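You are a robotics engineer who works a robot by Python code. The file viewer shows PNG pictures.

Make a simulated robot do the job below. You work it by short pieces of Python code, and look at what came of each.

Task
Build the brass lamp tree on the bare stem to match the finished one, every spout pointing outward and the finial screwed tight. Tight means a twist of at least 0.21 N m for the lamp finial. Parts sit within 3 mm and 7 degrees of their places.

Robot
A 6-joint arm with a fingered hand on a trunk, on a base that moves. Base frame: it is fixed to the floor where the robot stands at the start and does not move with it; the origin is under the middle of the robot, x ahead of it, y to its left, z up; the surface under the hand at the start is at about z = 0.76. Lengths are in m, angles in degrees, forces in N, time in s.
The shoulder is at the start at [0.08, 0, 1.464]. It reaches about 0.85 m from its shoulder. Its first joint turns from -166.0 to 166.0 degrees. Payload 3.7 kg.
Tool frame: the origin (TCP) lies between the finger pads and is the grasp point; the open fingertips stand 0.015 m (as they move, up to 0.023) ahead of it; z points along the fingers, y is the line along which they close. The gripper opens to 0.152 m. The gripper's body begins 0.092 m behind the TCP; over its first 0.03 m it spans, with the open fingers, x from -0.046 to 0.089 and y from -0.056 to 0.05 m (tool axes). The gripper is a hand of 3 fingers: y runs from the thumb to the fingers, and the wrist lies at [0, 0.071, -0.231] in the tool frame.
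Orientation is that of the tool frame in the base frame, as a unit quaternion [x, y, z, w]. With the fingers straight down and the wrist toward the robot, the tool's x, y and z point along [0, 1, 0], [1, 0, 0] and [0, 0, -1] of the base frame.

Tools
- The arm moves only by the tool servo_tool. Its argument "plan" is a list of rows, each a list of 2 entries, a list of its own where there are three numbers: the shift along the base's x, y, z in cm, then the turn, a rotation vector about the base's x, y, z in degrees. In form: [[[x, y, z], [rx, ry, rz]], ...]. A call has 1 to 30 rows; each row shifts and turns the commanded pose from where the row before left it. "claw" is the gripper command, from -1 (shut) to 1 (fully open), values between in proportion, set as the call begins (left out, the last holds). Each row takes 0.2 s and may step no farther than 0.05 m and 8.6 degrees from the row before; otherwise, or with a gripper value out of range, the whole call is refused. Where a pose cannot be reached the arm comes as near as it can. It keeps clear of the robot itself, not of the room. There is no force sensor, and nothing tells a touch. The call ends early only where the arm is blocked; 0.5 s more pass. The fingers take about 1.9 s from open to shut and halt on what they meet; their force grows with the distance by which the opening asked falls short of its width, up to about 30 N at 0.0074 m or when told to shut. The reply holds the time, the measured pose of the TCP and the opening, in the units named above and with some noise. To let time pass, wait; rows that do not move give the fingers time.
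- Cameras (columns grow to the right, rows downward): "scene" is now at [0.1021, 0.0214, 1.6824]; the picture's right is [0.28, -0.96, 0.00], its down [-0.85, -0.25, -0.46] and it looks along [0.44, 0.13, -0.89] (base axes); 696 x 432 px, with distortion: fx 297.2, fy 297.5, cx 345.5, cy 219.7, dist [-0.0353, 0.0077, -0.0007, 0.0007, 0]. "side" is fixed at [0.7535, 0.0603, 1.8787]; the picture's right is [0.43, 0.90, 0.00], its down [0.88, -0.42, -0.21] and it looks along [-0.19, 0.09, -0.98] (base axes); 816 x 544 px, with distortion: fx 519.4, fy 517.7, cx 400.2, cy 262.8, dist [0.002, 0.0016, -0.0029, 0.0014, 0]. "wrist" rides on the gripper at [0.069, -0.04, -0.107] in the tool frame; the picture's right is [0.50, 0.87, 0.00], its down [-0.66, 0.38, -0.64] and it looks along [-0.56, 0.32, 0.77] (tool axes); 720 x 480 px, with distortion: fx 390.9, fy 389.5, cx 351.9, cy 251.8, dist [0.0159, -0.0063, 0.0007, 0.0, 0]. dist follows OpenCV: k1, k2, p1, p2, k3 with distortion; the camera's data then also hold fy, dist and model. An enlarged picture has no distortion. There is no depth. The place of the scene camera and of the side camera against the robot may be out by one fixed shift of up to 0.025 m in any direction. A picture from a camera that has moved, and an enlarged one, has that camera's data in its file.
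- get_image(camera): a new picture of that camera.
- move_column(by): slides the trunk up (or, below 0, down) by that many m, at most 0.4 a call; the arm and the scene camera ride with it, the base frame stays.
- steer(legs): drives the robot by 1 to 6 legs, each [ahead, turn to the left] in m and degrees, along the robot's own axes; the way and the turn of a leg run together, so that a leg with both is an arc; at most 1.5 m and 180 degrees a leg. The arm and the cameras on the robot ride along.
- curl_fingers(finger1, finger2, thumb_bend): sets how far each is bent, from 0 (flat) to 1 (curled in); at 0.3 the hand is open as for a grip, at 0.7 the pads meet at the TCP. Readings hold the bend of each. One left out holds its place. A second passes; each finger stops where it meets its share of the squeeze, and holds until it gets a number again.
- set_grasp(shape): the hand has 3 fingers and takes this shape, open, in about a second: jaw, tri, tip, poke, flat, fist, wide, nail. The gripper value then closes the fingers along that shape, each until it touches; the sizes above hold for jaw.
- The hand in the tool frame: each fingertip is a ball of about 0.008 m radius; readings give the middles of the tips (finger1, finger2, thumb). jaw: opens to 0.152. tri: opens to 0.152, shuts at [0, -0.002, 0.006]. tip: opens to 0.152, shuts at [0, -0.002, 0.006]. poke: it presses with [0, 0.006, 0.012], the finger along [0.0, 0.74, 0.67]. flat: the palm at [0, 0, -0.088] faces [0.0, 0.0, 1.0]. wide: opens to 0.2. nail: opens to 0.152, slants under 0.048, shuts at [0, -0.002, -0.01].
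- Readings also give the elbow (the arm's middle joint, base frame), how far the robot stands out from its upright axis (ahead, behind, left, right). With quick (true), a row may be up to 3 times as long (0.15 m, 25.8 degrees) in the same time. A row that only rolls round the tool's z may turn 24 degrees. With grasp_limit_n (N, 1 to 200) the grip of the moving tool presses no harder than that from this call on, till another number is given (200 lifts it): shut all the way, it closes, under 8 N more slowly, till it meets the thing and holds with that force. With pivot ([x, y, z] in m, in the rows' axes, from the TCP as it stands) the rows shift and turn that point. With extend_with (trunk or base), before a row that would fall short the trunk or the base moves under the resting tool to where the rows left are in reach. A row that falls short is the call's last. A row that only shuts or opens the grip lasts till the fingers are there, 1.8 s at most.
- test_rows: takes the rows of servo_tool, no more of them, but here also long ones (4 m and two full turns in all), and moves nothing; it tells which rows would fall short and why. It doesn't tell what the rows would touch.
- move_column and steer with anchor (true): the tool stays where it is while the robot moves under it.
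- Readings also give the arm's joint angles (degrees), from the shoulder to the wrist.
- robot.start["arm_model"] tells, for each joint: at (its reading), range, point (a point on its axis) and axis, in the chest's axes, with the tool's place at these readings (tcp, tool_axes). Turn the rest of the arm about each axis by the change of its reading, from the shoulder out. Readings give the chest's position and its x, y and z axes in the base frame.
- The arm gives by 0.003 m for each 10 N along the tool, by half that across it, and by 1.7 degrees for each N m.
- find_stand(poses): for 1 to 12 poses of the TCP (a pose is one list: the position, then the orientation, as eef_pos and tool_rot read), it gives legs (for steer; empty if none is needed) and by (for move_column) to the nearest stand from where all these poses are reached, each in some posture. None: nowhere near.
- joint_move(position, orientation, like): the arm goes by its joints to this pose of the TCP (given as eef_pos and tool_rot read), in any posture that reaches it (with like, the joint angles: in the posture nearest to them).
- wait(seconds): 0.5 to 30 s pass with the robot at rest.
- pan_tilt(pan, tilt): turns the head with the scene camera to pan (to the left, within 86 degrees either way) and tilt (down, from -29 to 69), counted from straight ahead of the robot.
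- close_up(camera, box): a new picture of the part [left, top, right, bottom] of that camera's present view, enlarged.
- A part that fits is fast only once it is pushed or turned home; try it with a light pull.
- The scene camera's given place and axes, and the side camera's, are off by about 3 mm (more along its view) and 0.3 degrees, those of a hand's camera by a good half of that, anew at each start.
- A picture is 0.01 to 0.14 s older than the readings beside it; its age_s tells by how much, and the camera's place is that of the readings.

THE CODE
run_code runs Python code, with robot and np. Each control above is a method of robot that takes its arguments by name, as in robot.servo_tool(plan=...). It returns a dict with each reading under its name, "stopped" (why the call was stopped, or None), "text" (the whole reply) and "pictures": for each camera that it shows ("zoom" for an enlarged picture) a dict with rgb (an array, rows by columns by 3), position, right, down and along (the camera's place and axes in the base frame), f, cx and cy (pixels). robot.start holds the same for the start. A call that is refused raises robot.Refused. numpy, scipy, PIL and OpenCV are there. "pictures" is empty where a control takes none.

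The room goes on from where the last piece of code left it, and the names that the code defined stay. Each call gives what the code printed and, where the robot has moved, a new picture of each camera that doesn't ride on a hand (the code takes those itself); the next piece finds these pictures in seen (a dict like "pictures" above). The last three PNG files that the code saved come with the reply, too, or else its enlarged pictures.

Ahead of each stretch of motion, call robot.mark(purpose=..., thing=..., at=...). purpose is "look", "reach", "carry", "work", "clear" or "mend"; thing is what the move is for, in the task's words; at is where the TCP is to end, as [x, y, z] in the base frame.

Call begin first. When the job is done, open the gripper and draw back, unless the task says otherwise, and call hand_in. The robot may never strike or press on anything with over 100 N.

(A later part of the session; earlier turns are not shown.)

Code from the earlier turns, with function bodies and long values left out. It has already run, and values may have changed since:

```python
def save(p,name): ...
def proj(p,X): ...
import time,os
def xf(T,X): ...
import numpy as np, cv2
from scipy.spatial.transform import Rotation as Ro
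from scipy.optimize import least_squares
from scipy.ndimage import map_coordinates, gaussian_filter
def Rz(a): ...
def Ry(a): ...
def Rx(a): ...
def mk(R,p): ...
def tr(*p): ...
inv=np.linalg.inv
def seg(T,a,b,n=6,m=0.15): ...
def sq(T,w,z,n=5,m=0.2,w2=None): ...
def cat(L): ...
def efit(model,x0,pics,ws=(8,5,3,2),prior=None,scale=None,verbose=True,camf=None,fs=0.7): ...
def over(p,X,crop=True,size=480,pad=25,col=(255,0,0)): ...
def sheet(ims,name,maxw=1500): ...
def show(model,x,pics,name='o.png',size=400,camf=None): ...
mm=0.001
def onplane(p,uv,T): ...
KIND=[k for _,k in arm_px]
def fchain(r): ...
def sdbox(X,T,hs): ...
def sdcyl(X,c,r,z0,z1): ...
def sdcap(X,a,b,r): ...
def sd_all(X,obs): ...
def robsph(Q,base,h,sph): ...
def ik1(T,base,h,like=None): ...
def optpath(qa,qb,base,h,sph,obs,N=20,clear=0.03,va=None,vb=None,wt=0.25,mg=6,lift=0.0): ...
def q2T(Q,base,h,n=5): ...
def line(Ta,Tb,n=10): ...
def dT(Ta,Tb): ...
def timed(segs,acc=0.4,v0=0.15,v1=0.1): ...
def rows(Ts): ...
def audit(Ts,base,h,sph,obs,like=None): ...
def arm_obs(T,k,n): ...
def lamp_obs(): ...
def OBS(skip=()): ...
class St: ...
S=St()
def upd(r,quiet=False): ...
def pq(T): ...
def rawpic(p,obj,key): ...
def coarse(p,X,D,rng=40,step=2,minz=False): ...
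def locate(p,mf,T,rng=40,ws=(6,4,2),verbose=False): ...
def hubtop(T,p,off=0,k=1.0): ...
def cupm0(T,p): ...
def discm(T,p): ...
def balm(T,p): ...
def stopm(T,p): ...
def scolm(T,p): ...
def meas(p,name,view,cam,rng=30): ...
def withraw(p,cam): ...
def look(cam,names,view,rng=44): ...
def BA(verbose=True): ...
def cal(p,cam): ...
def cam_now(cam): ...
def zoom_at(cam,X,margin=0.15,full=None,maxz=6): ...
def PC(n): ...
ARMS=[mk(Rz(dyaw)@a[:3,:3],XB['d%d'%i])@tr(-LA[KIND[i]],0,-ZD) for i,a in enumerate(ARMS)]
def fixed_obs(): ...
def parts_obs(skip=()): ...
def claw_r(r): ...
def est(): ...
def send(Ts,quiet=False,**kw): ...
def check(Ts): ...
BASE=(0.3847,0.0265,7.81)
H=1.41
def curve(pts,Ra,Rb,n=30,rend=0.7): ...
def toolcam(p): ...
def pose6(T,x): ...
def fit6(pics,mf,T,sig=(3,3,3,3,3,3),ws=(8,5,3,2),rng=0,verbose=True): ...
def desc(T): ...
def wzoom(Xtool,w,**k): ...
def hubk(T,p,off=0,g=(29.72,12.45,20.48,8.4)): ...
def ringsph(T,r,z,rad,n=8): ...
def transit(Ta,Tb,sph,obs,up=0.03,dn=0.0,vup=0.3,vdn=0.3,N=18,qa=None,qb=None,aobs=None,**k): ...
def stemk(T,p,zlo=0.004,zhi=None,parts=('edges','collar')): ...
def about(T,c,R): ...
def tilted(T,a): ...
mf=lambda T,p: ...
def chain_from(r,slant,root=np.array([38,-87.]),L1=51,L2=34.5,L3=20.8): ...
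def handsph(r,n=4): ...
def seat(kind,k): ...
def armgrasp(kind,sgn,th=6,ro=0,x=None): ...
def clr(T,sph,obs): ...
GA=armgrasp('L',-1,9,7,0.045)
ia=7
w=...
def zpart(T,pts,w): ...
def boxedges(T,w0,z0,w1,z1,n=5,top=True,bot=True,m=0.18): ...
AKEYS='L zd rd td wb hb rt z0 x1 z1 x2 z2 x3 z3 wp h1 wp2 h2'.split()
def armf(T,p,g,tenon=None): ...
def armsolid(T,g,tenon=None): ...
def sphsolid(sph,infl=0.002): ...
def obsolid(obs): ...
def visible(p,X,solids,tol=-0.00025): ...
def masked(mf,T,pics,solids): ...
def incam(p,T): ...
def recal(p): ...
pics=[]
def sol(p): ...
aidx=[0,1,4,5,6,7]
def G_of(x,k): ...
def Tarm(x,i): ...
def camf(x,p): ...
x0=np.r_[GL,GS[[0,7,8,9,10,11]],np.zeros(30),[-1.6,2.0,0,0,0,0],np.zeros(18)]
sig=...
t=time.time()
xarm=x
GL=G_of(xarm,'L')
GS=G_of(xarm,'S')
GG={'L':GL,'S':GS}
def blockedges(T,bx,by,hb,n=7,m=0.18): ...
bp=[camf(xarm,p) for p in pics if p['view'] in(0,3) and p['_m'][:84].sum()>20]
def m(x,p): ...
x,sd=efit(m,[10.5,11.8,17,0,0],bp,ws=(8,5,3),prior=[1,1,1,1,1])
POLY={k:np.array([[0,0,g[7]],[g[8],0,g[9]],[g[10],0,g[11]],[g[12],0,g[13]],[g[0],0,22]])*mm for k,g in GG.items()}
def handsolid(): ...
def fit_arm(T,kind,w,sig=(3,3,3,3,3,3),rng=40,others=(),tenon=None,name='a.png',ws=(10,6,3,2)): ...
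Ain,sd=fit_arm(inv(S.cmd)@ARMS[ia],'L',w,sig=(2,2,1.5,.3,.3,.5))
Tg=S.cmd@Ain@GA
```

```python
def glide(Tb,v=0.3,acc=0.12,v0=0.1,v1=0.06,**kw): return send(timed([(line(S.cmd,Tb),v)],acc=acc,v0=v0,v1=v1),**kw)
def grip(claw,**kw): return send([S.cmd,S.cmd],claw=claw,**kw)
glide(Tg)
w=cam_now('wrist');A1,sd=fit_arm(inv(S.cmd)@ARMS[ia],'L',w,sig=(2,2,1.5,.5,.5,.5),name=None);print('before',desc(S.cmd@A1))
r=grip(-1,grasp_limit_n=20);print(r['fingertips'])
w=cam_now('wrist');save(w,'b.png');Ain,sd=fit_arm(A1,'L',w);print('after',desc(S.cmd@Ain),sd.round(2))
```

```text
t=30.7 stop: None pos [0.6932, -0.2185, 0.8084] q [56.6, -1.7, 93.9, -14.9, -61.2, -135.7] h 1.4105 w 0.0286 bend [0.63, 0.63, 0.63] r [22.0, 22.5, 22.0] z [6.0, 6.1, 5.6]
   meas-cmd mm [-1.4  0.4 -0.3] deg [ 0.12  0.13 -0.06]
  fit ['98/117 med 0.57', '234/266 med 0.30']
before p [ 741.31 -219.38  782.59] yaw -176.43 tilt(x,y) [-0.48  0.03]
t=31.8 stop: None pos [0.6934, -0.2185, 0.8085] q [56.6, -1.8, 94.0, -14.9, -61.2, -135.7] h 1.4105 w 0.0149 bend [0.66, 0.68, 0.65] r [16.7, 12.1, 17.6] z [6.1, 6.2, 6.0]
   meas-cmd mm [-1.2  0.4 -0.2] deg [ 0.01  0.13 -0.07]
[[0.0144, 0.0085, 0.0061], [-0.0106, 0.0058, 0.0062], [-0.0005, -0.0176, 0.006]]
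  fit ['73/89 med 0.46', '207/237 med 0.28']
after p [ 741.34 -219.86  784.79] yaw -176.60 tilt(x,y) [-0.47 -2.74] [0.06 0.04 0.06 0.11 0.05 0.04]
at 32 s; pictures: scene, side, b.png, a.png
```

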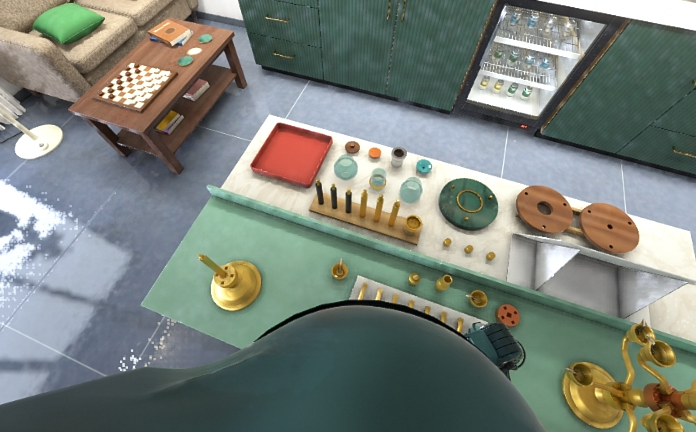

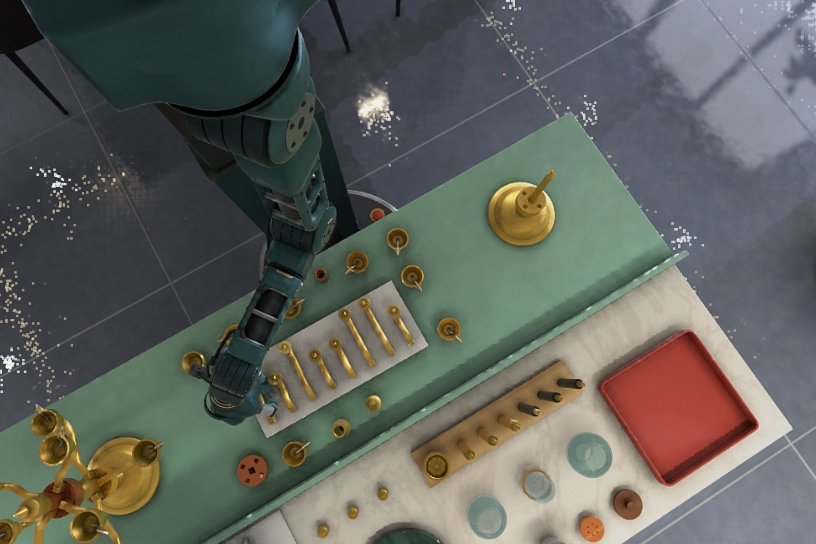

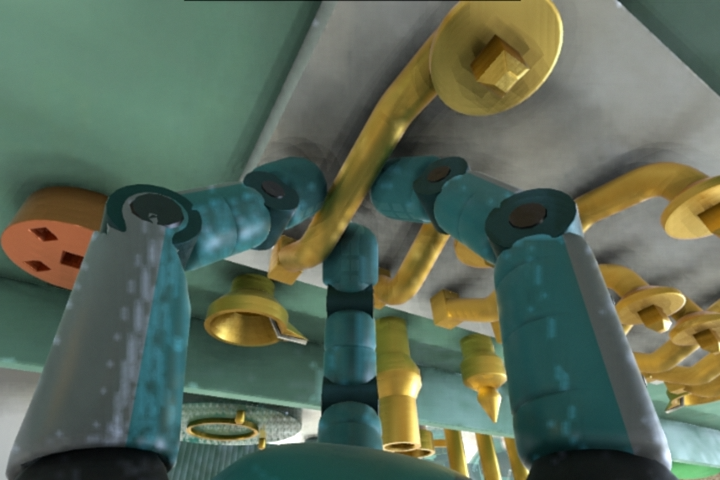

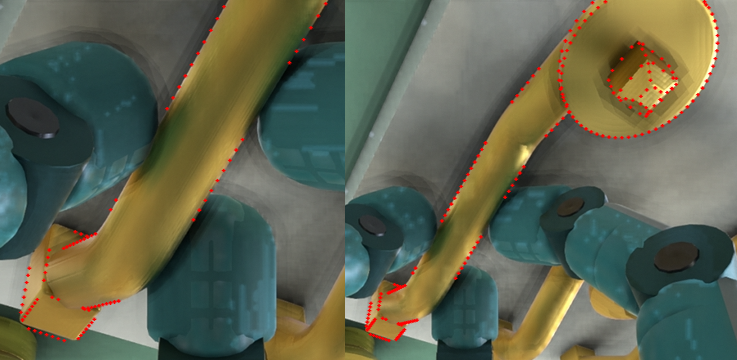

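```python
Ain,sd=fit_arm(Ain,'L',w,rng=0,ws=(16,10,6,3));print('after',desc(S.cmd@Ain),sd.round(2))
zp=zpart(Ain,[[100,14,33],[130,-14,33],[130,14,45],[100,-14,33]],w);mf=masked(lambda T,p:armf(T,p,GL),Ain,[zp],[armsolid(Ain,GL)])
zq=zpart(Ain,[[-9,9,0],[-9,-9,20],[30,9,28],[20,-9,0]],w);mq=masked(lambda T,p:armf(T,p,GL),Ain,[zq],[armsolid(Ain,GL),handsolid()])
sheet([over(zp,mf(Ain,zp)[0],crop=False),over(zq,mq(Ain,zq)[0],crop=False)],'a.png')
print('tips in arm frame',(xf(inv(Ain),S.tips)*1000).round(1),'tube z there',[round(1000*np.interp(t[0],POLY['L'][:,0],POLY['L'][:,2]),1) for t in xf(inv(Ain),S.tips)])
```

```text
fit ['72/88 med 0.45', '205/237 med 0.30']
after p [ 741.35 -219.86  784.79] yaw -176.60 tilt(x,y) [-0.49 -2.73] [0.06 0.04 0.06 0.12 0.06 0.04]
tips in arm frame [[ 59.8 -13.7  16.6]
 [ 35.  -11.2  20.2]
 [ 44.6  12.2  17.1]] tube z there [np.float64(13.2), np.float64(21.5), np.float64(18.3)]
at 32 s; pictures: a.png
```

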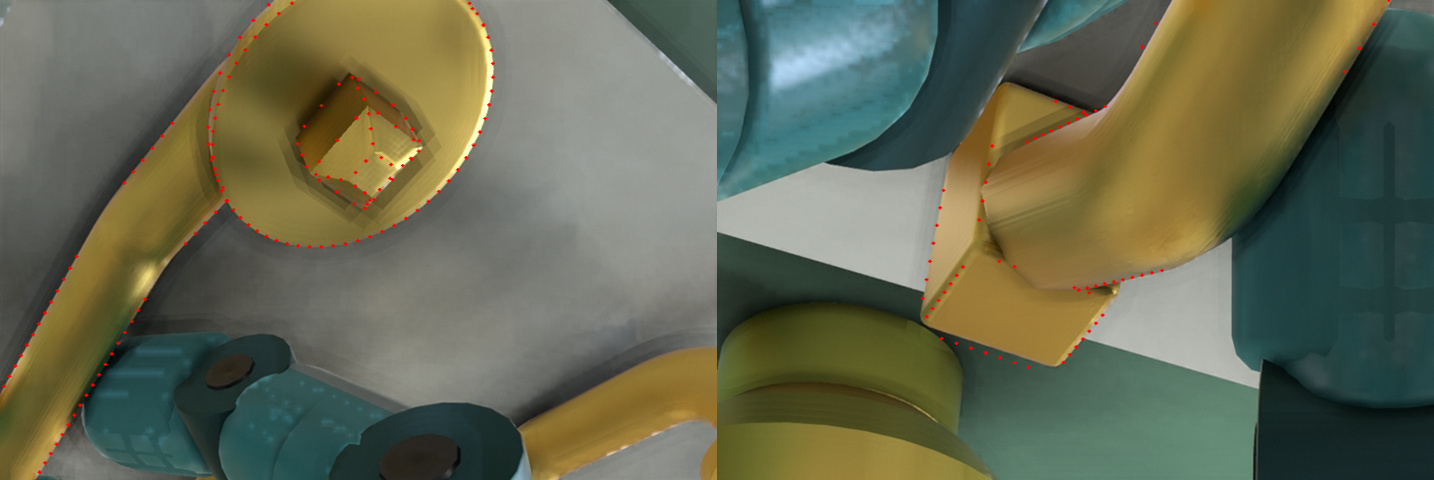

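```python
zp=zpart(Ain,[[110,5,33],[120,-5,33],[120,5,45],[110,-5,33]],w)
def lines(p,segs,im=None):
    im=p['rgb'].copy() if im is None else im
    for a,b in segs:
        u=(proj(p,np.array([a,b]))*16).astype(int);cv2.line(im,tuple(u[0]),tuple(u[1]),(255,0,0),1,cv2.LINE_AA,4)
    return im
def pegsegs(T,g):
    c=np.array([(1,1),(-1,1),(-1,-1),(1,-1)])/2;lv=[xf(T,np.c_[c*w_+[g[0],0],np.full(4,g[1]+z_)]*mm) for w_,z_ in((g[14],0),(g[14],g[15]),(g[16],g[17]))]
    return [(l[i],l[i-1]) for l in lv for i in range(4)]+[(lv[j][i],lv[j+1][i]) for j in(0,1) for i in range(4)]
p5=camf(xarm,pics[0])
def enh(im):
    f=im.astype(float);g_=gaussian_filter(f,(12,12,0));return np.clip(g_+2*(f-g_),0,255).astype(np.uint8)
sheet([enh(zp['rgb']),lines(zp,pegsegs(Ain,GL)),lines(p5,pegsegs(ARMS[5],GL))],'a.png')
```

```text
at 32 s; pictures: a.png
```

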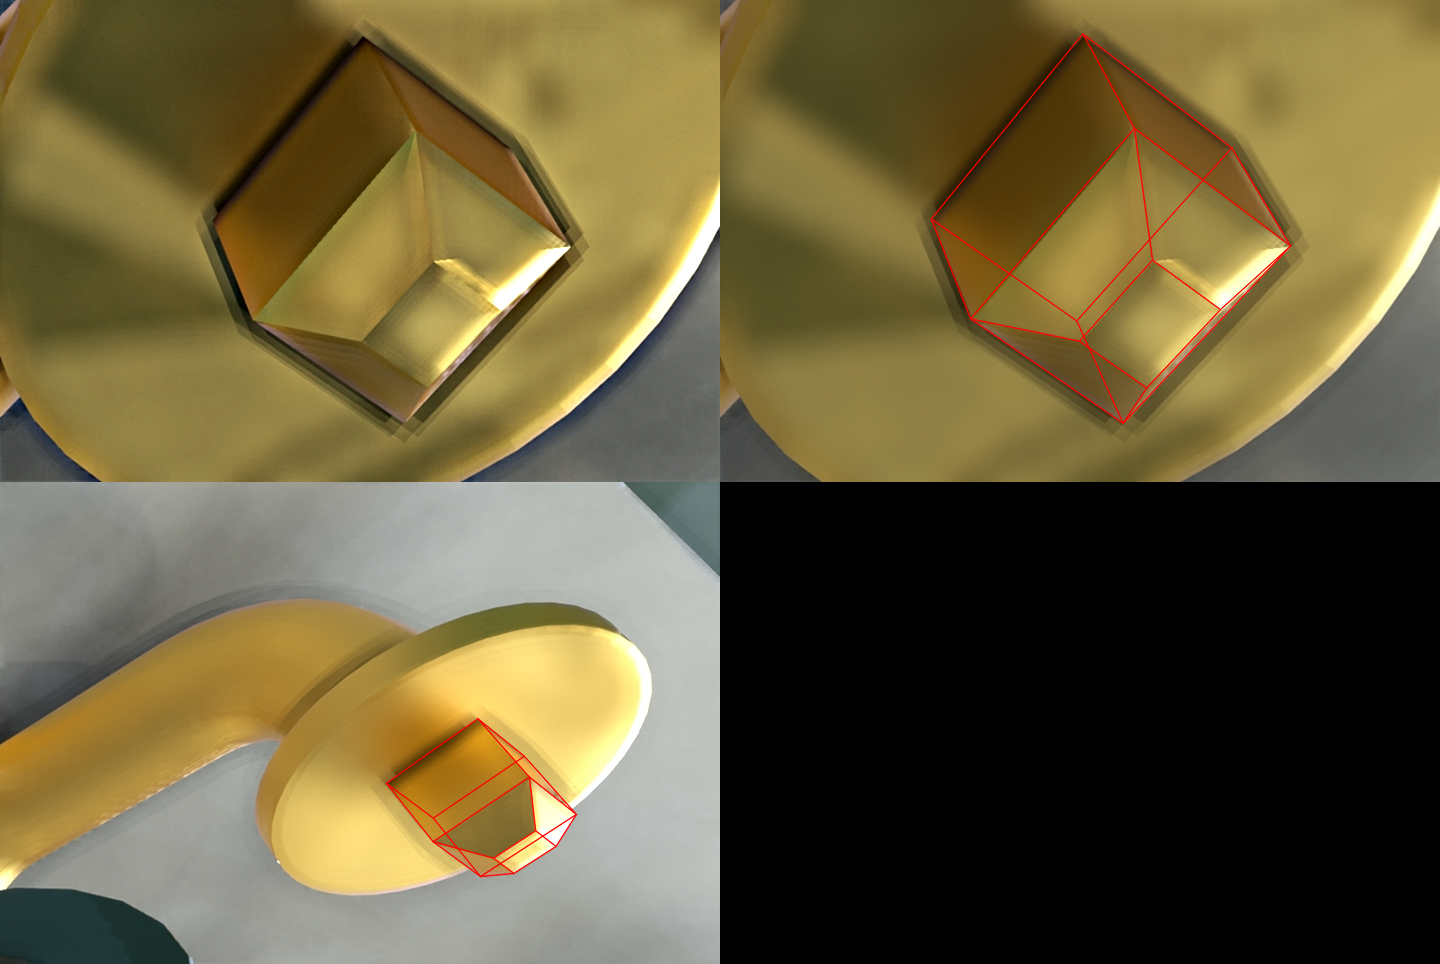

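```python
k=0
robot.mark(purpose='carry',thing='long arm',at=pq(seat('L',k)@inv(Ain))[0])
r=glide(tr(0,0,0.028)@S.cmd,v=0.2,v0=0.05,v1=0.1);print(r['fingertips'])
w=cam_now('wrist');save(w,'b.png');A2,sd=fit_arm(Ain,'L',w,name=None);print('after',desc(S.cmd@A2),sd.round(2),'\n change',desc(inv(Ain)@A2))
zq=zpart(A2,[[-9,9,-18],[-9,-9,20],[20,9,20],[20,-9,-18]],w);zd=zoom_at('side',xf(S.cmd@A2,np.array([[0,0,-20],[0,0,20]])*mm),maxz=12);sheet([zq['rgb'],zd['rgb']],'a.png',1600)
```

```text
t=33.5 stop: None pos [0.6946, -0.219, 0.8378] q [56.5, -2.0, 100.4, -14.2, -67.2, -137.3] h 1.4106 w 0.0132 bend [0.72, 0.72, 0.67] r [6.7, 5.7, 8.2] z [1.7, 3.1, 1.8]
   meas-cmd mm [ 0.  -0.1  1.1] deg [ 0.01  0.01 -0.08]
[[0.0063, 0.0022, 0.0017], [-0.0049, 0.0029, 0.0031], [-0.0001, -0.0082, 0.0018]]
  fit ['21/44 med 0.50', '34/181 med 0.56']
after p [ 744.01 -222.12  810.02] yaw -177.33 tilt(x,y) [-1.21 -5.85] [0.98 0.33 0.67 0.53 0.71 0.2 ] 
 change p [-2.49  2.54 -2.68] yaw -0.68 tilt(x,y) [0.9  3.07]
at 34 s; pictures: scene, side, b.png, a.png
```

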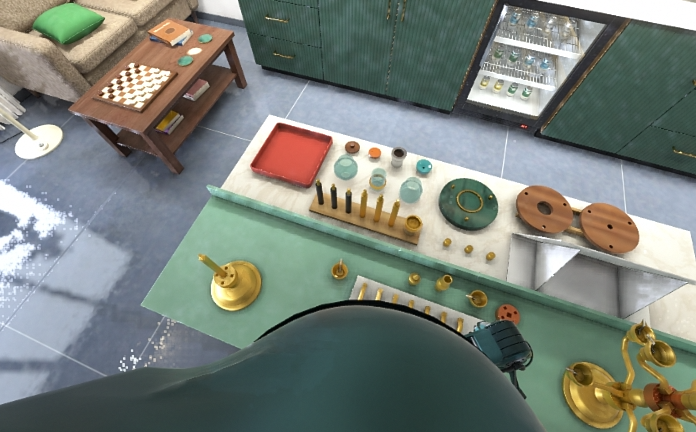

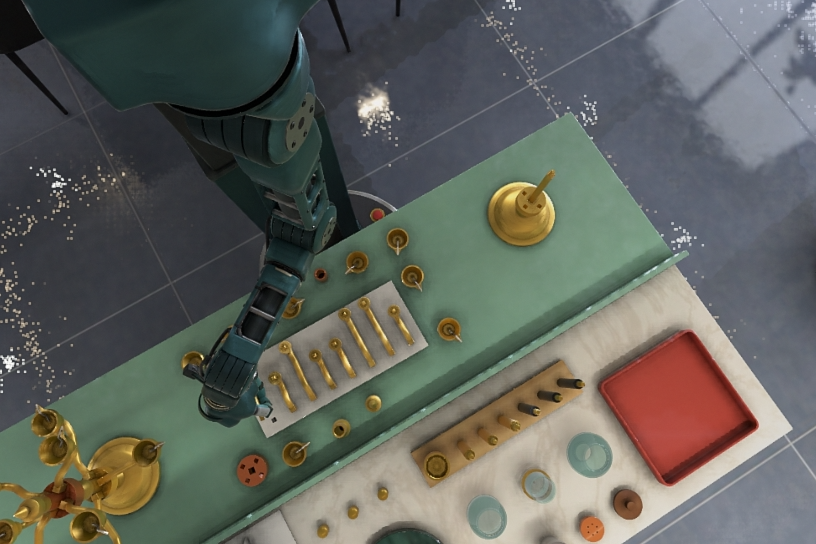

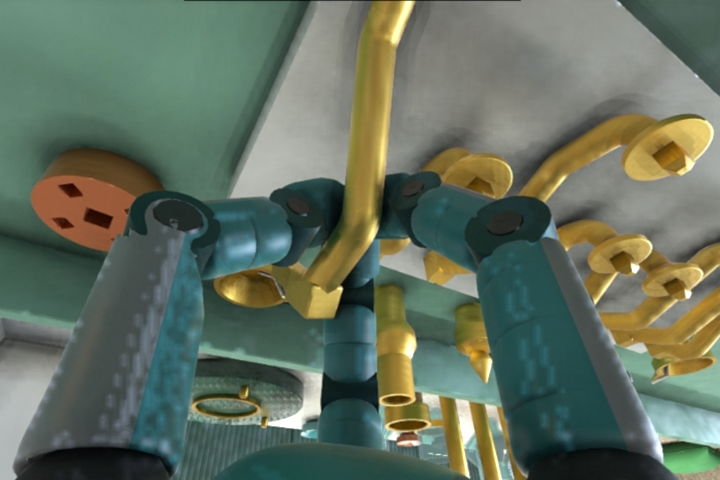

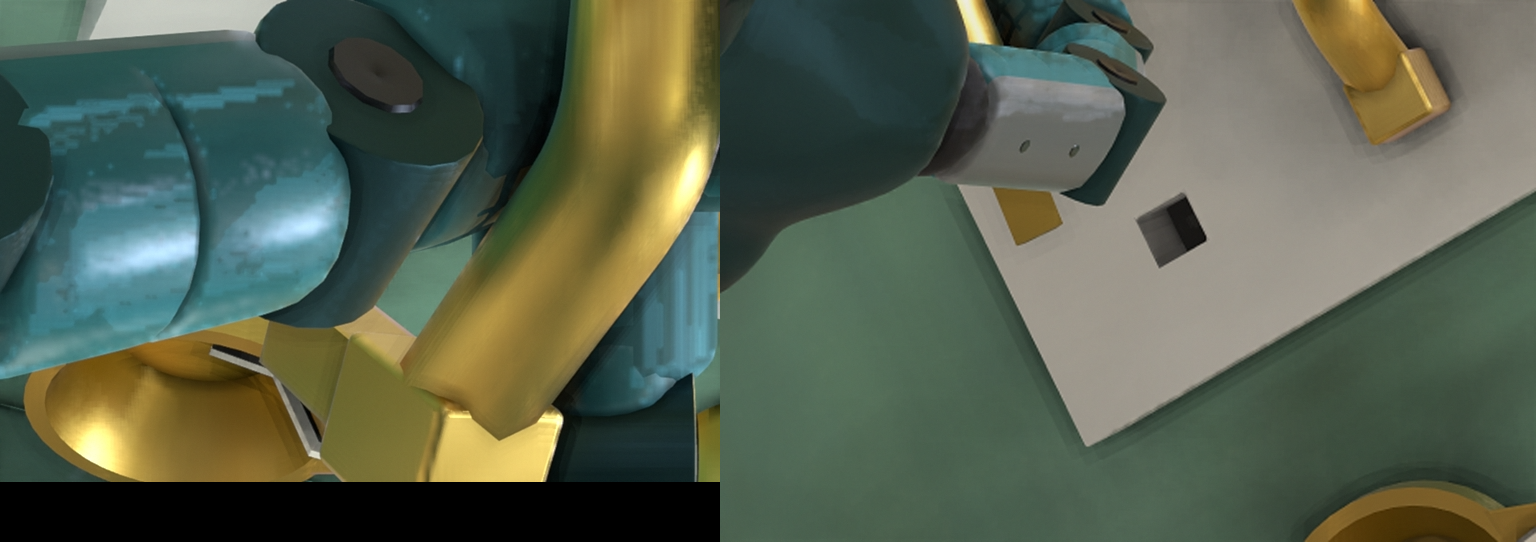

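```python
za=toolcam(robot.close_up(camera='wrist',box=[240,170,450,330])['pictures']['zoom']);zb=toolcam(robot.close_up(camera='wrist',box=[250,0,520,190])['pictures']['zoom'])
zd=zoom_at('side',xf(S.cmd,np.array([[90,0,0],[-70,0,0],[0,50,0],[0,-60,0]])*mm));zs=zoom_at('scene',xf(S.cmd,np.array([[90,0,0],[-70,0,0],[0,50,0],[0,-60,0]])*mm))
sheet([za['rgb'],zb['rgb'],zd['rgb'],zs['rgb']],'a.png',1600)
```

```text
at 34 s; pictures: a.png
```

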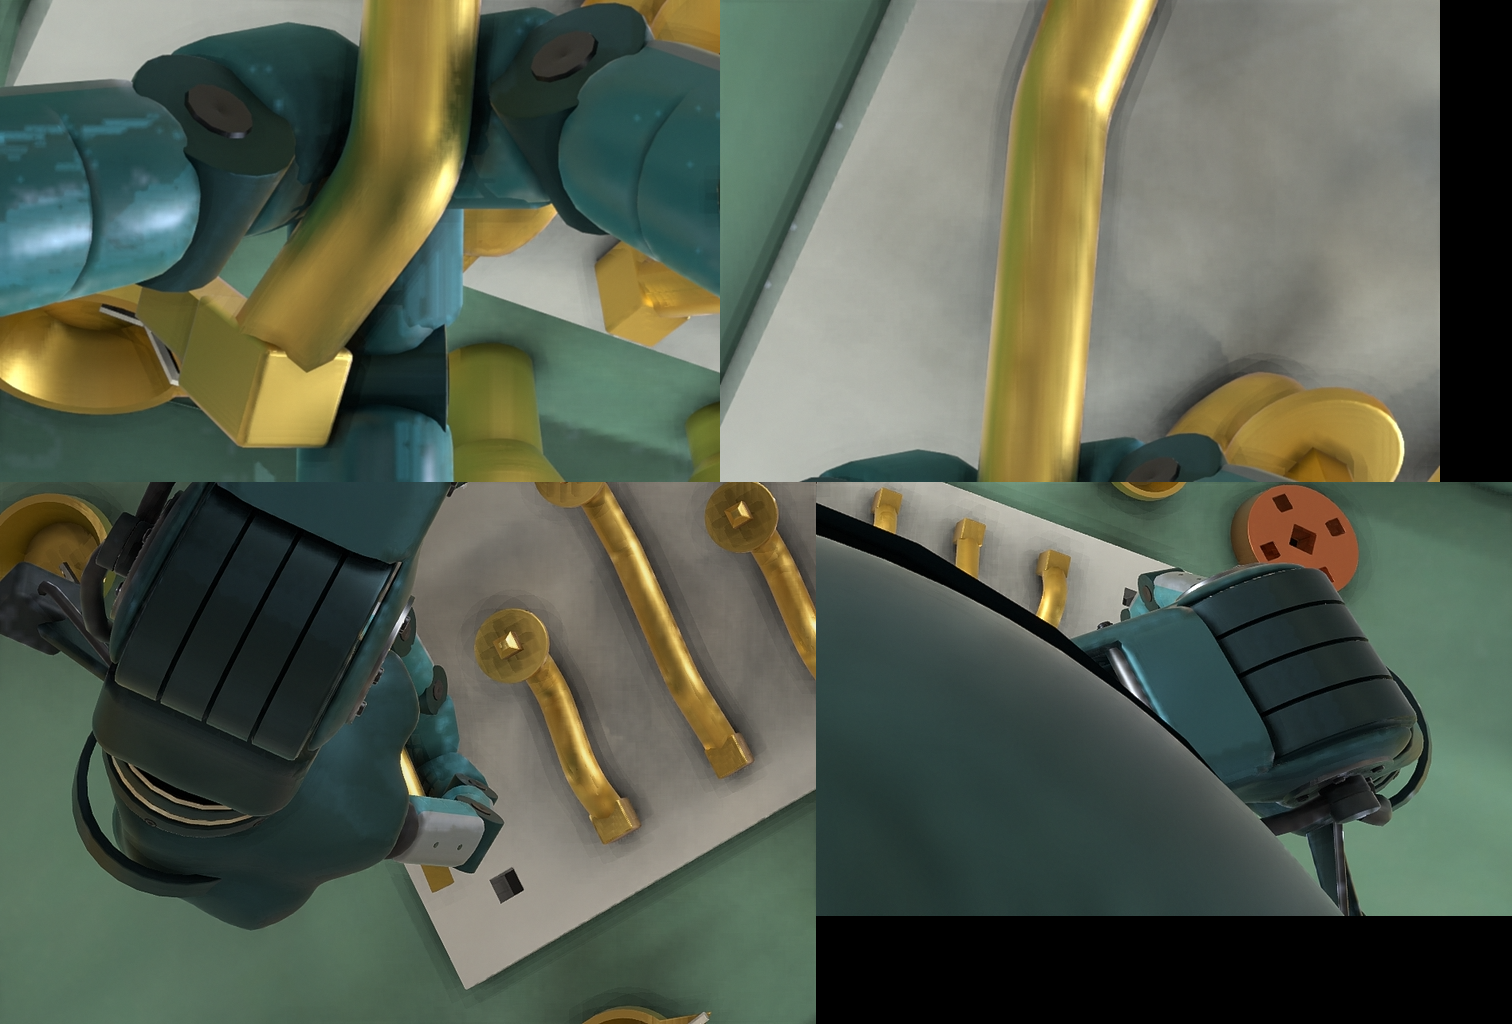

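```python
h=5.65
pts=np.array([[h,h,17],[h,-h,17],[-h,-h,17],[-h,h,17],[h,h,0],[-h,h,0],[28.7,0,23.6]])*mm
uv=np.array([(272,347),(352,350),(328,446),(243,445),(203,305),(180,372),(403,175)],float)
def f(x):
    T=pose6(Ain,x);return np.r_[(proj(za,xf(T,pts))-uv).ravel(),(proj(zb,xf(T,np.array([82.7,0,5.6])*mm))[0]-(1060-720,100))*0.5]
s=least_squares(f,np.zeros(6));A3=pose6(Ain,s.x);print(s.x.round(1),s.fun.round(0))
mf=masked(lambda T,p:armf(T,p,GL),A3,[za,zb],[armsolid(A3,GL)])
A3,sd=fit6([za,zb],mf,A3,sig=(3,3,3,4,4,4),ws=(12,8,5,3));print(desc(S.cmd@A3),sd.round(2))
print('tool: origin',A3[:3,3]*1000,'x',A3[:3,0],'z',A3[:3,2],'tips in arm',(xf(inv(A3),S.tips)*1000).round(1))
print('tube pts in tool',(xf(A3,POLY['L'])*1000).round(1))
sheet([over(p,mf(A3,p)[0],crop=False) for p in(za,zb)],'a.png')
print([ (onplane(za,u,A3@tr(0,0.004,0))*1000).round(1) for u in[(137,290),(140,318),(185,290),(178,355)]])
```

```text
[21.  -0.6 32.6 19.6 36.   4.5] [ -3.   5.   2.   4.   1.  -3.   1.   1.  -1. -14.   0.   6.   1.  -2.  -2.   4.]
  fit ['74/87 med 0.53', '50/56 med 0.22']
p [ 719.37 -222.84  846.36] yaw -167.09 tilt(x,y) [-35.71  12.68] [0.07 0.13 0.21 0.24 0.27 0.18]
tool: origin [-25.7807  -4.688   -6.0754] x [ 0.8792 -0.1869  0.4382] z [ 0.4764  0.3581 -0.803 ] tips in arm [[ 30.3  -9.2  11.5]
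 [ 21.  -10.5   5.3]
 [ 26.7   0.2   4.7]]
tube pts in tool [[-21.9  -1.8 -12.5]
 [ 10.7  -1.6 -12.4]
 [ 49.6 -18.1  25.7]
 [ 72.5 -20.7  31.9]
 [ 85.8 -18.3  26.6]]
[array([ -1.1,   0. , -18.6]), array([ -4. ,   0. , -15.9]), array([ 3.7,  0. , -6.4]), array([-3.9,  0. , -4. ])]
at 34 s; pictures: a.png
```

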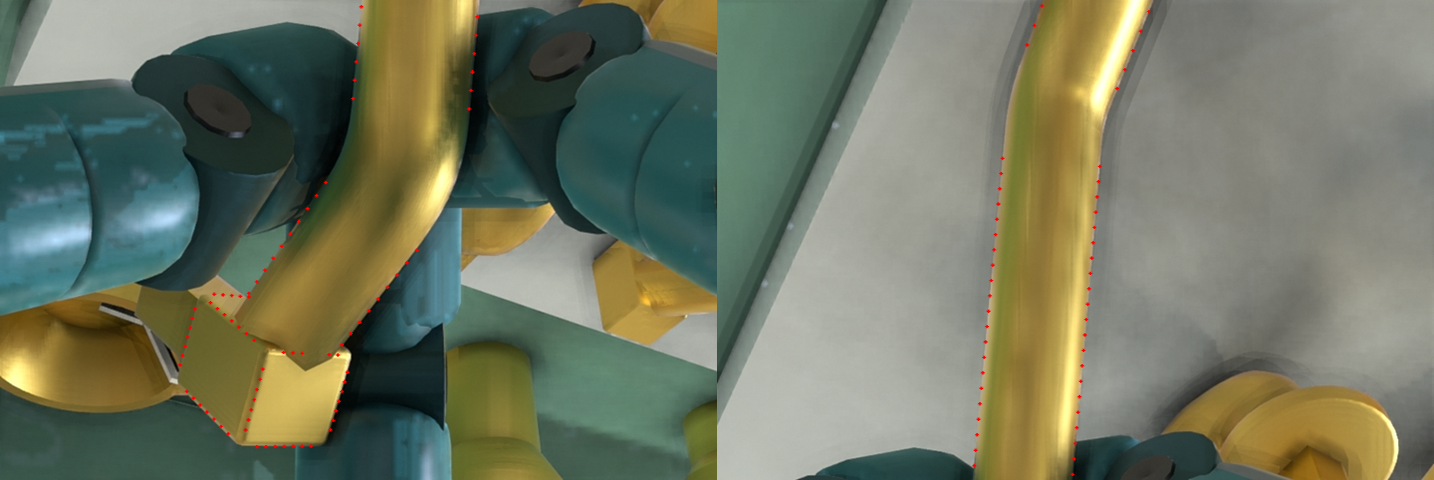

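```python
TEN=(8,15.9,4,18.8)
HOLE=np.array([0.7411,-0.2198,0.7843]);RZ=0.7843
def ypr(T):
    x=T[:3,0];yaw=np.degrees(np.arctan2(x[1],x[0]));pitch=-np.degrees(np.arcsin(x[2]));R=(Rz(yaw)@Ry(pitch)).T@T[:3,:3];return np.round([yaw,pitch,np.degrees(np.arctan2(R[2,1],R[1,1]))],1)
def armstate(Tw):
    b=xf(Tw,POLY['L'][2:4]);tip=xf(Tw,[0,0,-0.0188])[0]
    print('ypr',ypr(Tw),'bends over rack',((b[:,2]-0.0059-RZ)*1000).round(1),'bend xy',(b[1,:2]*1000).round(1),'tip-hole',((tip-HOLE)*1000).round(1))
Aw=S.cmd@A3;armstate(Aw)
def armpose(yaw,pitch,roll,tipxy,gap=0):
    T=mk(Rz(yaw)@Ry(pitch)@Rx(roll),[0,0,0]);b=xf(T,POLY['L'][2:4]);tip=xf(T,[0,0,-0.0188])[0]
    return tr(tipxy[0]-tip[0],tipxy[1]-tip[1],RZ+0.0059+gap-b[:,2].min())@T
def swing(Aw,Ai,goal,tipxy,n=12,upto=1.0):
    a=ypr(Aw);b0=xf(Aw,POLY['L'][3])[0];g0=xf(Aw,POLY['L'][2:4])[:,2].min()-0.0059-RZ;b1=xf(armpose(*goal,tipxy),POLY['L'][3])[0];out=[]
    for t in np.linspace(0,upto,n+1):
        v=a+(np.array(goal)-a)*t;T=armpose(*v,(0,0),g0);b=xf(T,POLY['L'][3])[0];out.append(tr(*(b0+(b1-b0)*t-b)[:2],0)@T@inv(Ai))
    out[0]=S.cmd;return out
goal=(-170.5,15,6*np.sign(ypr(Aw)[2]));armstate(armpose(*goal,HOLE[:2]))
path=swing(Aw,A3,goal,HOLE[:2]);Ts=timed([(path,0.35)],acc=0.1,v0=0.1,v1=0.1)
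Q=audit(Ts,BASE,H,handsph(0.008),OBS(('a7',)),S.q);print(Q[[0,-1]].round(0))
Tfin=armpose(-172,4.5,0,HOLE[:2])@inv(A3);armstate(Tfin@A3);print(audit([Ts[-1],Tfin],BASE,H,handsph(0.008),OBS(('a7',)),S.q).round(0))
```

```text
ypr [-167.1   36.6   20.8] bends over rack [11.   0.8] bend xy [ 629.9 -239.5] tip-hole [-10.   -7.2  48. ]
ypr [-170.5   15.     6. ] bends over rack [1.2 0. ] bend xy [ 632.1 -234.9] tip-hole [0.  0.  5.1]
rows 11 margin 34 q4min 70 q2min -2 maxdq 4 tilt 22 zmax 0.837 {'rack': '7@11', 'a6d': '13@8', 'a6t0': '13@11', 'a6t1': '13@11', 'a6b': '13@11'}
[[  57.   -2.  100.  -14.  -67. -138.]
 [  48.   17.   70.  -25.  -80. -136.]]
ypr [-172.     4.5   -0. ] bends over rack [0.  3.2] bend xy [ 634.2 -234.8] tip-hole [  0.   0. -12.]
rows 1 margin 35 q4min 40 q2min 17 maxdq 30 tilt 33 zmax 0.810 {'rack': '-5@1', 'a6b': '12@1', 'a6t0': '12@1', 'a6d': '13@0', 'a6t1': '13@0'}
[[  48.   17.   70.  -25.  -80. -136.]
 [  45.   31.   40.  -29.  -77. -131.]]
at 34 s; pictures: none, as the robot has not moved
```

```python
robot.mark(purpose='mend',thing='long arm, back into its rack hole',at=pq(Ts[-1])[0])
path=swing(Aw,A3,goal,HOLE[:2],upto=0.55);r=send(timed([(path,0.3)],acc=0.08,v0=0.08,v1=0.08))
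def fit_cradle(A,w,ws=(14,8,5,3)):
    za=zpart(A,[[-9,9,-20],[-9,-9,20],[-9,9,20],[-9,-9,-20],[45,9,25],[45,-9,10]],w);zb=zpart(A,[[40,9,10],[40,-9,25],[128,15,33],[128,-15,33],[100,0,0]],w)
    mf0=lambda T,p:armf(T,p,GL,TEN)
    for it in range(2):
        mf=masked(mf0,A,[za,zb],[armsolid(A,GL,TEN)]+([handsolid()] if S.rt.min()>0.011 else [sphsolid(handsph(S.rt)[[3,4,5,6,7,8,9,23,24,25,26,27,28,29]],0)]))
        A,sd=fit6([za,zb],mf,A,sig=(3,3,3,4,4,4),ws=ws if it==0 else (4,2),verbose=it==1)
    sheet([over(p,mf(A,p)[0],crop=False,size=400) for p in(za,zb)],'a.png');return A
w=cam_now('wrist');A4=fit_cradle(A3,w);print('change in hand',desc(inv(A3)@A4));armstate(S.cmd@A4)
```

```text
t=35.4 stop: None pos [0.7034, -0.2166, 0.822] q [50.9, 7.5, 87.1, -20.4, -76.1, -137.4] h 1.4105 w 0.0131 bend [0.72, 0.72, 0.67] r [6.7, 5.7, 8.2] z [1.7, 3.1, 1.8]
   meas-cmd mm [-0.5  0.  -0.5] deg [ 0.34 -0.18 -0.14]
  fit ['99/127 med 0.62', '142/165 med 0.32']
change in hand p [ 0.28  0.15 -0.93] yaw 1.59 tilt(x,y) [-0.86 -2.58]
ypr [-167.5   23.5   15.8] bends over rack [6.9 2. ] bend xy [ 631.  -239.4] tip-hole [-2.5 -4.  24.2]
at 35 s; pictures: scene, side, a.png
```

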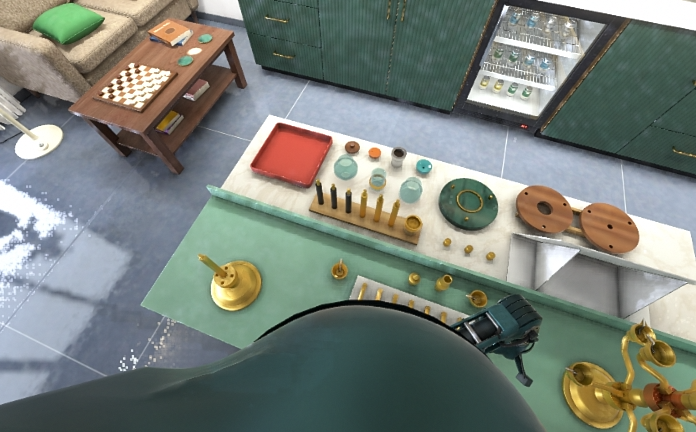

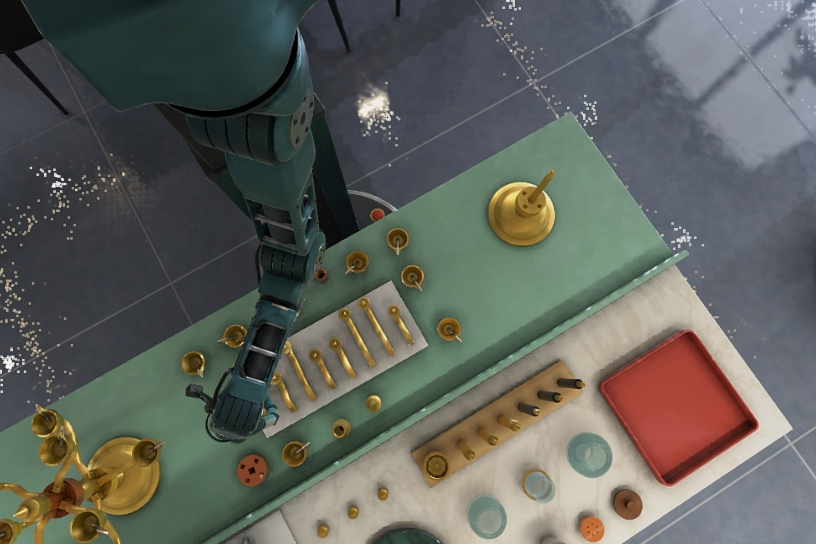

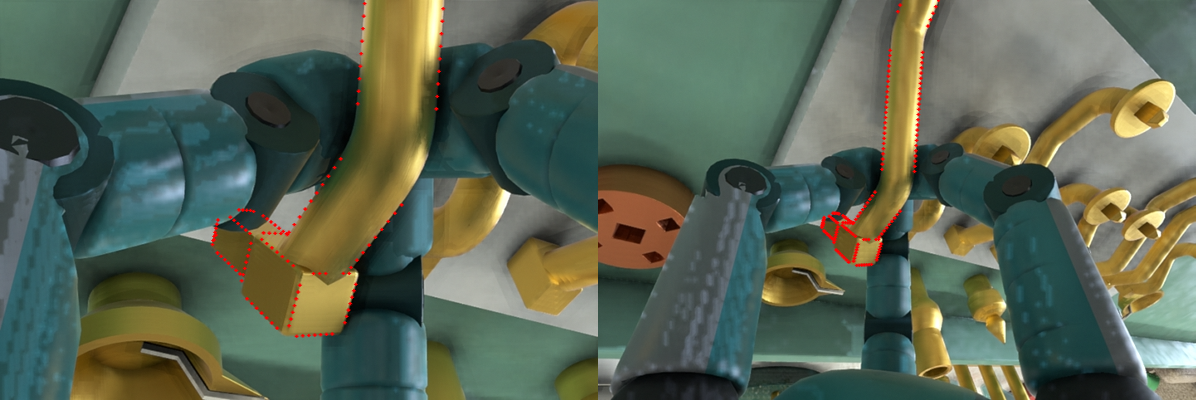

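```python
Aw=S.cmd@A4;goal=(-170.0,14.0,3.0);path=swing(Aw,A4,goal,HOLE[:2]);Ts=timed([(path,0.3)],acc=0.08,v0=0.08,v1=0.06)
audit(Ts,BASE,H,handsph(0.008),OBS(('a7',)),S.q);armstate(Ts[-1]@A4)
r=send(Ts)
def fit_cradle(A,w,ws=(14,8,5,3)):
    za=zpart(A,[[-9,9,-20],[-9,-9,20],[-9,9,20],[-9,-9,-20],[45,9,25],[45,-9,10]],w);zb=toolcam(robot.close_up(camera='wrist',box=[250,0,520,180])['pictures']['zoom'])
    mf0=lambda T,p:armf(T,p,GL,TEN)
    for it in range(2):
        mf=masked(mf0,A,[za,zb],[armsolid(A,GL,TEN)]+([handsolid()] if S.rt.min()>0.011 else [sphsolid(handsph(S.rt)[[3,4,5,6,7,8,9,23,24,25,26,27,28,29]],0)]))
        A,sd=fit6([za,zb],mf,A,sig=(3,3,3,4,4,4),ws=ws if it==0 else (4,2),verbose=it==1)
    S.ims=[over(p,mf(A,p)[0],crop=False,size=400) for p in(za,zb)];sheet(S.ims,'a.png');S.zs=[za,zb];return A
w=cam_now('wrist');A5=fit_cradle(A4,w);print('change in hand',desc(inv(A4)@A5));armstate(S.cmd@A5)
zd=zoom_at('side',HOLE[None],maxz=12);sheet(S.ims+[over(zd,np.r_[armf(S.cmd@A5,zd,GL,TEN)[0][:84],sq(mk(Rz(3.8),HOLE),0.0092,0)[0]],size=400,pad=60)],'a.png',2000)
```

```text
rows 9 margin 32 q4min 64 q2min 8 maxdq 4 tilt 27 zmax 0.822 {'rack': '7@9', 'a6d': '13@0', 'a6t0': '15@9', 'a6t1': '15@8', 'a6b': '15@9'}
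ypr [-170.   14.    3.] bends over rack [2.8 2. ] bend xy [ 632.5 -237.4] tip-hole [0.  0.  5.1]
t=37.5 stop: None pos [0.7083, -0.2151, 0.8104] q [49.6, 20.7, 63.8, -20.7, -81.0, -139.6] h 1.4105 w 0.0131 bend [0.72, 0.72, 0.67] r [6.7, 5.7, 8.2] z [1.7, 3.1, 1.8]
   meas-cmd mm [-1.5  1.6 -0.6] deg [ 0.08  0.   -0.23]
  fit ['102/129 med 0.53', '45/53 med 0.21']
change in hand p [-0.46  0.43  0.2 ] yaw 0.18 tilt(x,y) [ 0.63 -1.12]
ypr [-169.8   14.6    4.2] bends over rack [2.3 1.2] bend xy [ 633.2 -237.9] tip-hole [ 0.7 -0.7  5.5]
at 38 s; pictures: scene, side, a.png
```

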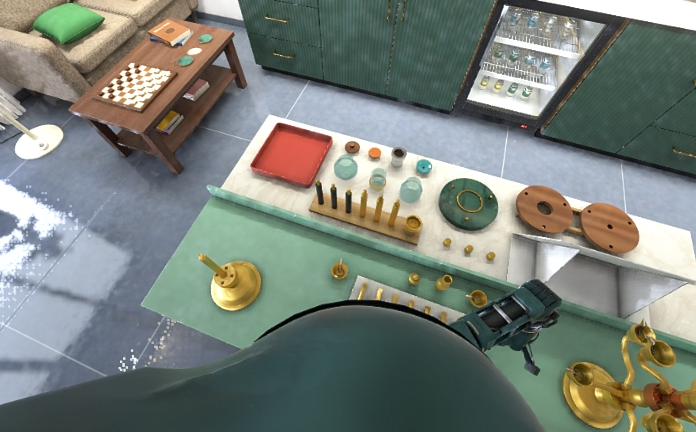

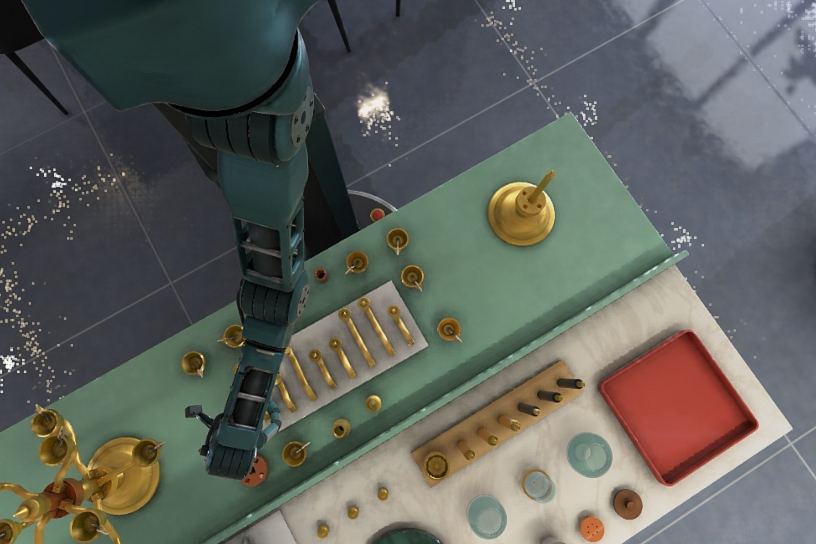

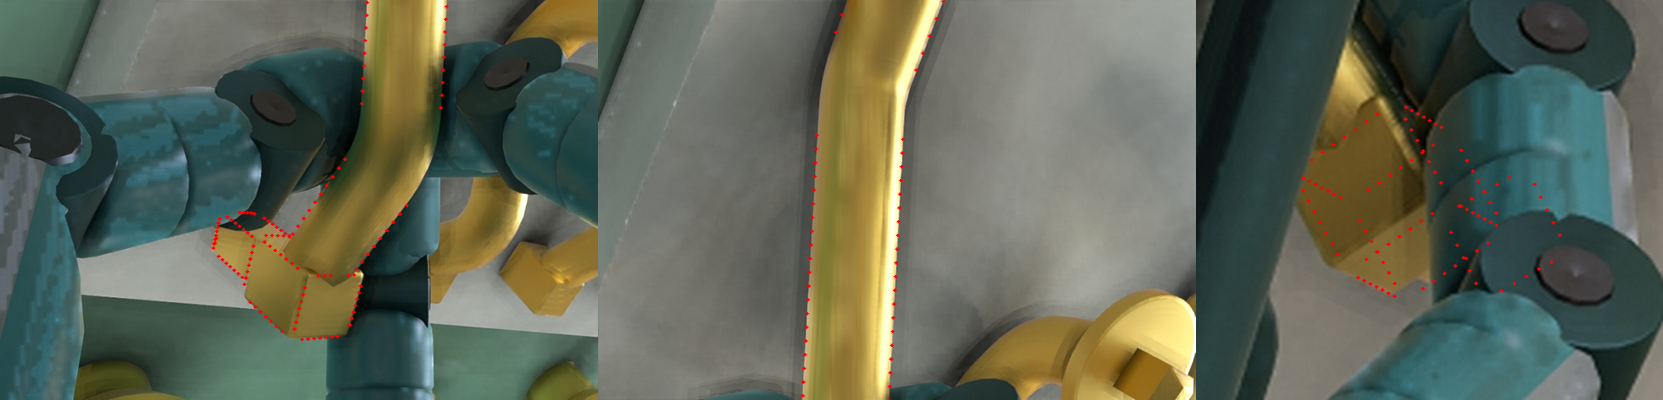

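```python
save(w,'b.png');Ti=inv(S.cmd)
wt=toolcam(w);sol_=[handsolid(),armsolid(A5,GL,TEN)]+[armsolid(Ti@ARMS[j],GG[KIND[j]]) for j in(4,5,6)]
zs=[zpart(Ti@ARMS[6],[[-9,9,0],[-9,-9,20],[20,9,28],[20,-9,0],[-9,-54,0],[20,-54,28]],w),zpart(Ti@ARMS[6],[[55,14,33],[85,-14,33],[85,14,45],[55,-14,45]],w),zpart(Ti@ARMS[5],[[100,14,33],[130,-14,33],[130,14,45],[100,-14,45]],w)]
def two(T,p): return cat([armf(T@inv(ARMS[7])@ARMS[j],p,GG[KIND[j]]) for j in(5,6)])
mf=masked(two,Ti@ARMS[7],zs,sol_);R7,sd=fit6(zs,mf,Ti@ARMS[7],sig=(2,2,2,.3,.3,.3),ws=(30,16,8,4,2));print('old seat now',desc(S.cmd@R7),sd.round(2),'\nmap',desc(ARMS[7]))
sheet([over(p,mf(R7,p)[0],crop=False,size=330) for p in zs],'a.png')
```

```text
fit ['40/58 med 0.60', '130/143 med 0.35', '131/142 med 0.31']
old seat now p [ 741.02 -219.32  784.6 ] yaw -176.01 tilt(x,y) [-0.12 -0.41] [0.03 0.07 0.07 0.03 0.02 0.02] 
map p [ 740.15 -219.9   784.5 ] yaw -176.23 tilt(x,y) [-0.17 -0.01]
at 38 s; pictures: b.png, a.png
```

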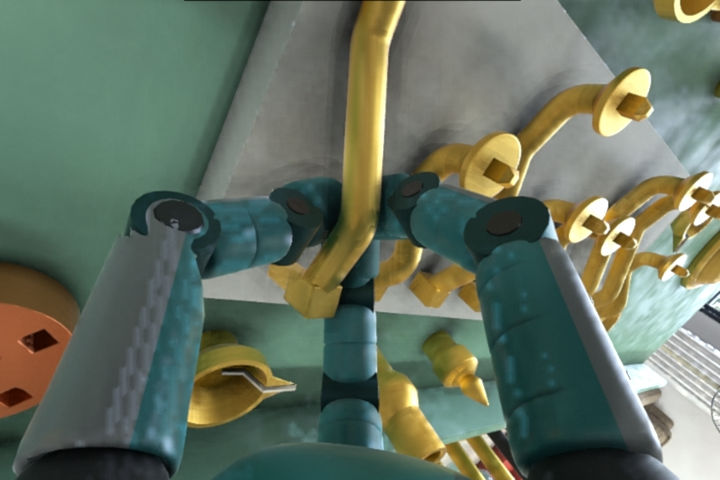

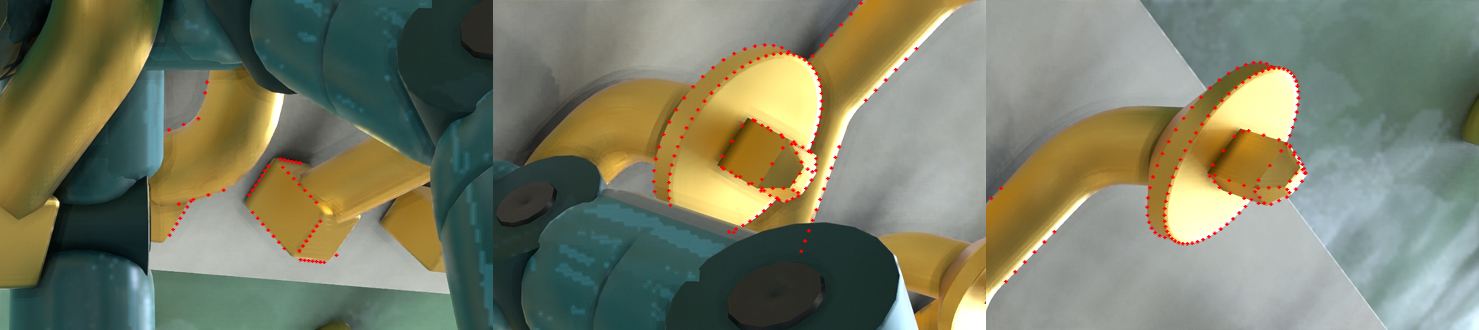

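```python
HOLE=np.array([0.7410,-0.2193,0.7846]);RZ=0.7846
Aw=S.cmd@A5;p1=swing(Aw,A5,(-170.2,12.9,3.5),HOLE[:2]+[0.0007,0],n=4)
T2=armpose(-170.3,9.0,3.0,HOLE[:2]+[0.0008,0],0.0003)@inv(A5)
Ts=timed([(p1,0.1),(line(p1[-1],T2),0.1)],acc=0.05,v0=0.05,v1=0.04);audit(Ts,BASE,H,handsph(0.008),OBS(('a7',)),S.q);armstate(T2@A5)
r=send(Ts);w=cam_now('wrist');A6=fit_cradle(A5,w);print('change in hand',desc(inv(A5)@A6));armstate(S.cmd@A6)
sheet([p['rgb'] for p in S.zs],'a.png')
```

```text
rows 8 margin 32 q4min 52 q2min 21 maxdq 2 tilt 31 zmax 0.811 {'rack': '0@8', 'a6b': '11@8', 'a6t0': '12@8', 'a6t1': '14@3', 'a6d': '15@3'}
ypr [-170.3    9.     3. ] bends over rack [0.3 1.6] bend xy [ 633.8 -236.2] tip-hole [ 0.8  0.  -4.9]
t=39.6 stop: None pos [0.7122, -0.2172, 0.8052] q [47.4, 26.1, 51.9, -24.5, -80.1, -136.2] h 1.4106 w 0.0024 bend [0.69, 0.7, 0.69] r [9.2, 7.5, 9.8] z [5.5, 5.7, 6.0]
   meas-cmd mm [ 0.1 -1.7  1.2] deg [0.11 0.1  0.02]
  fit ['113/137 med 0.45', '44/54 med 0.20']
change in hand p [-0.51  0.53  3.86] yaw -0.20 tilt(x,y) [ 1.95 -1.25]
ypr [-170.4   11.     4.2] bends over rack [1.4 1.8] bend xy [ 634.  -236.1] tip-hole [ 1.4 -0.6 -0.9]
at 40 s; pictures: scene, side, a.png
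```

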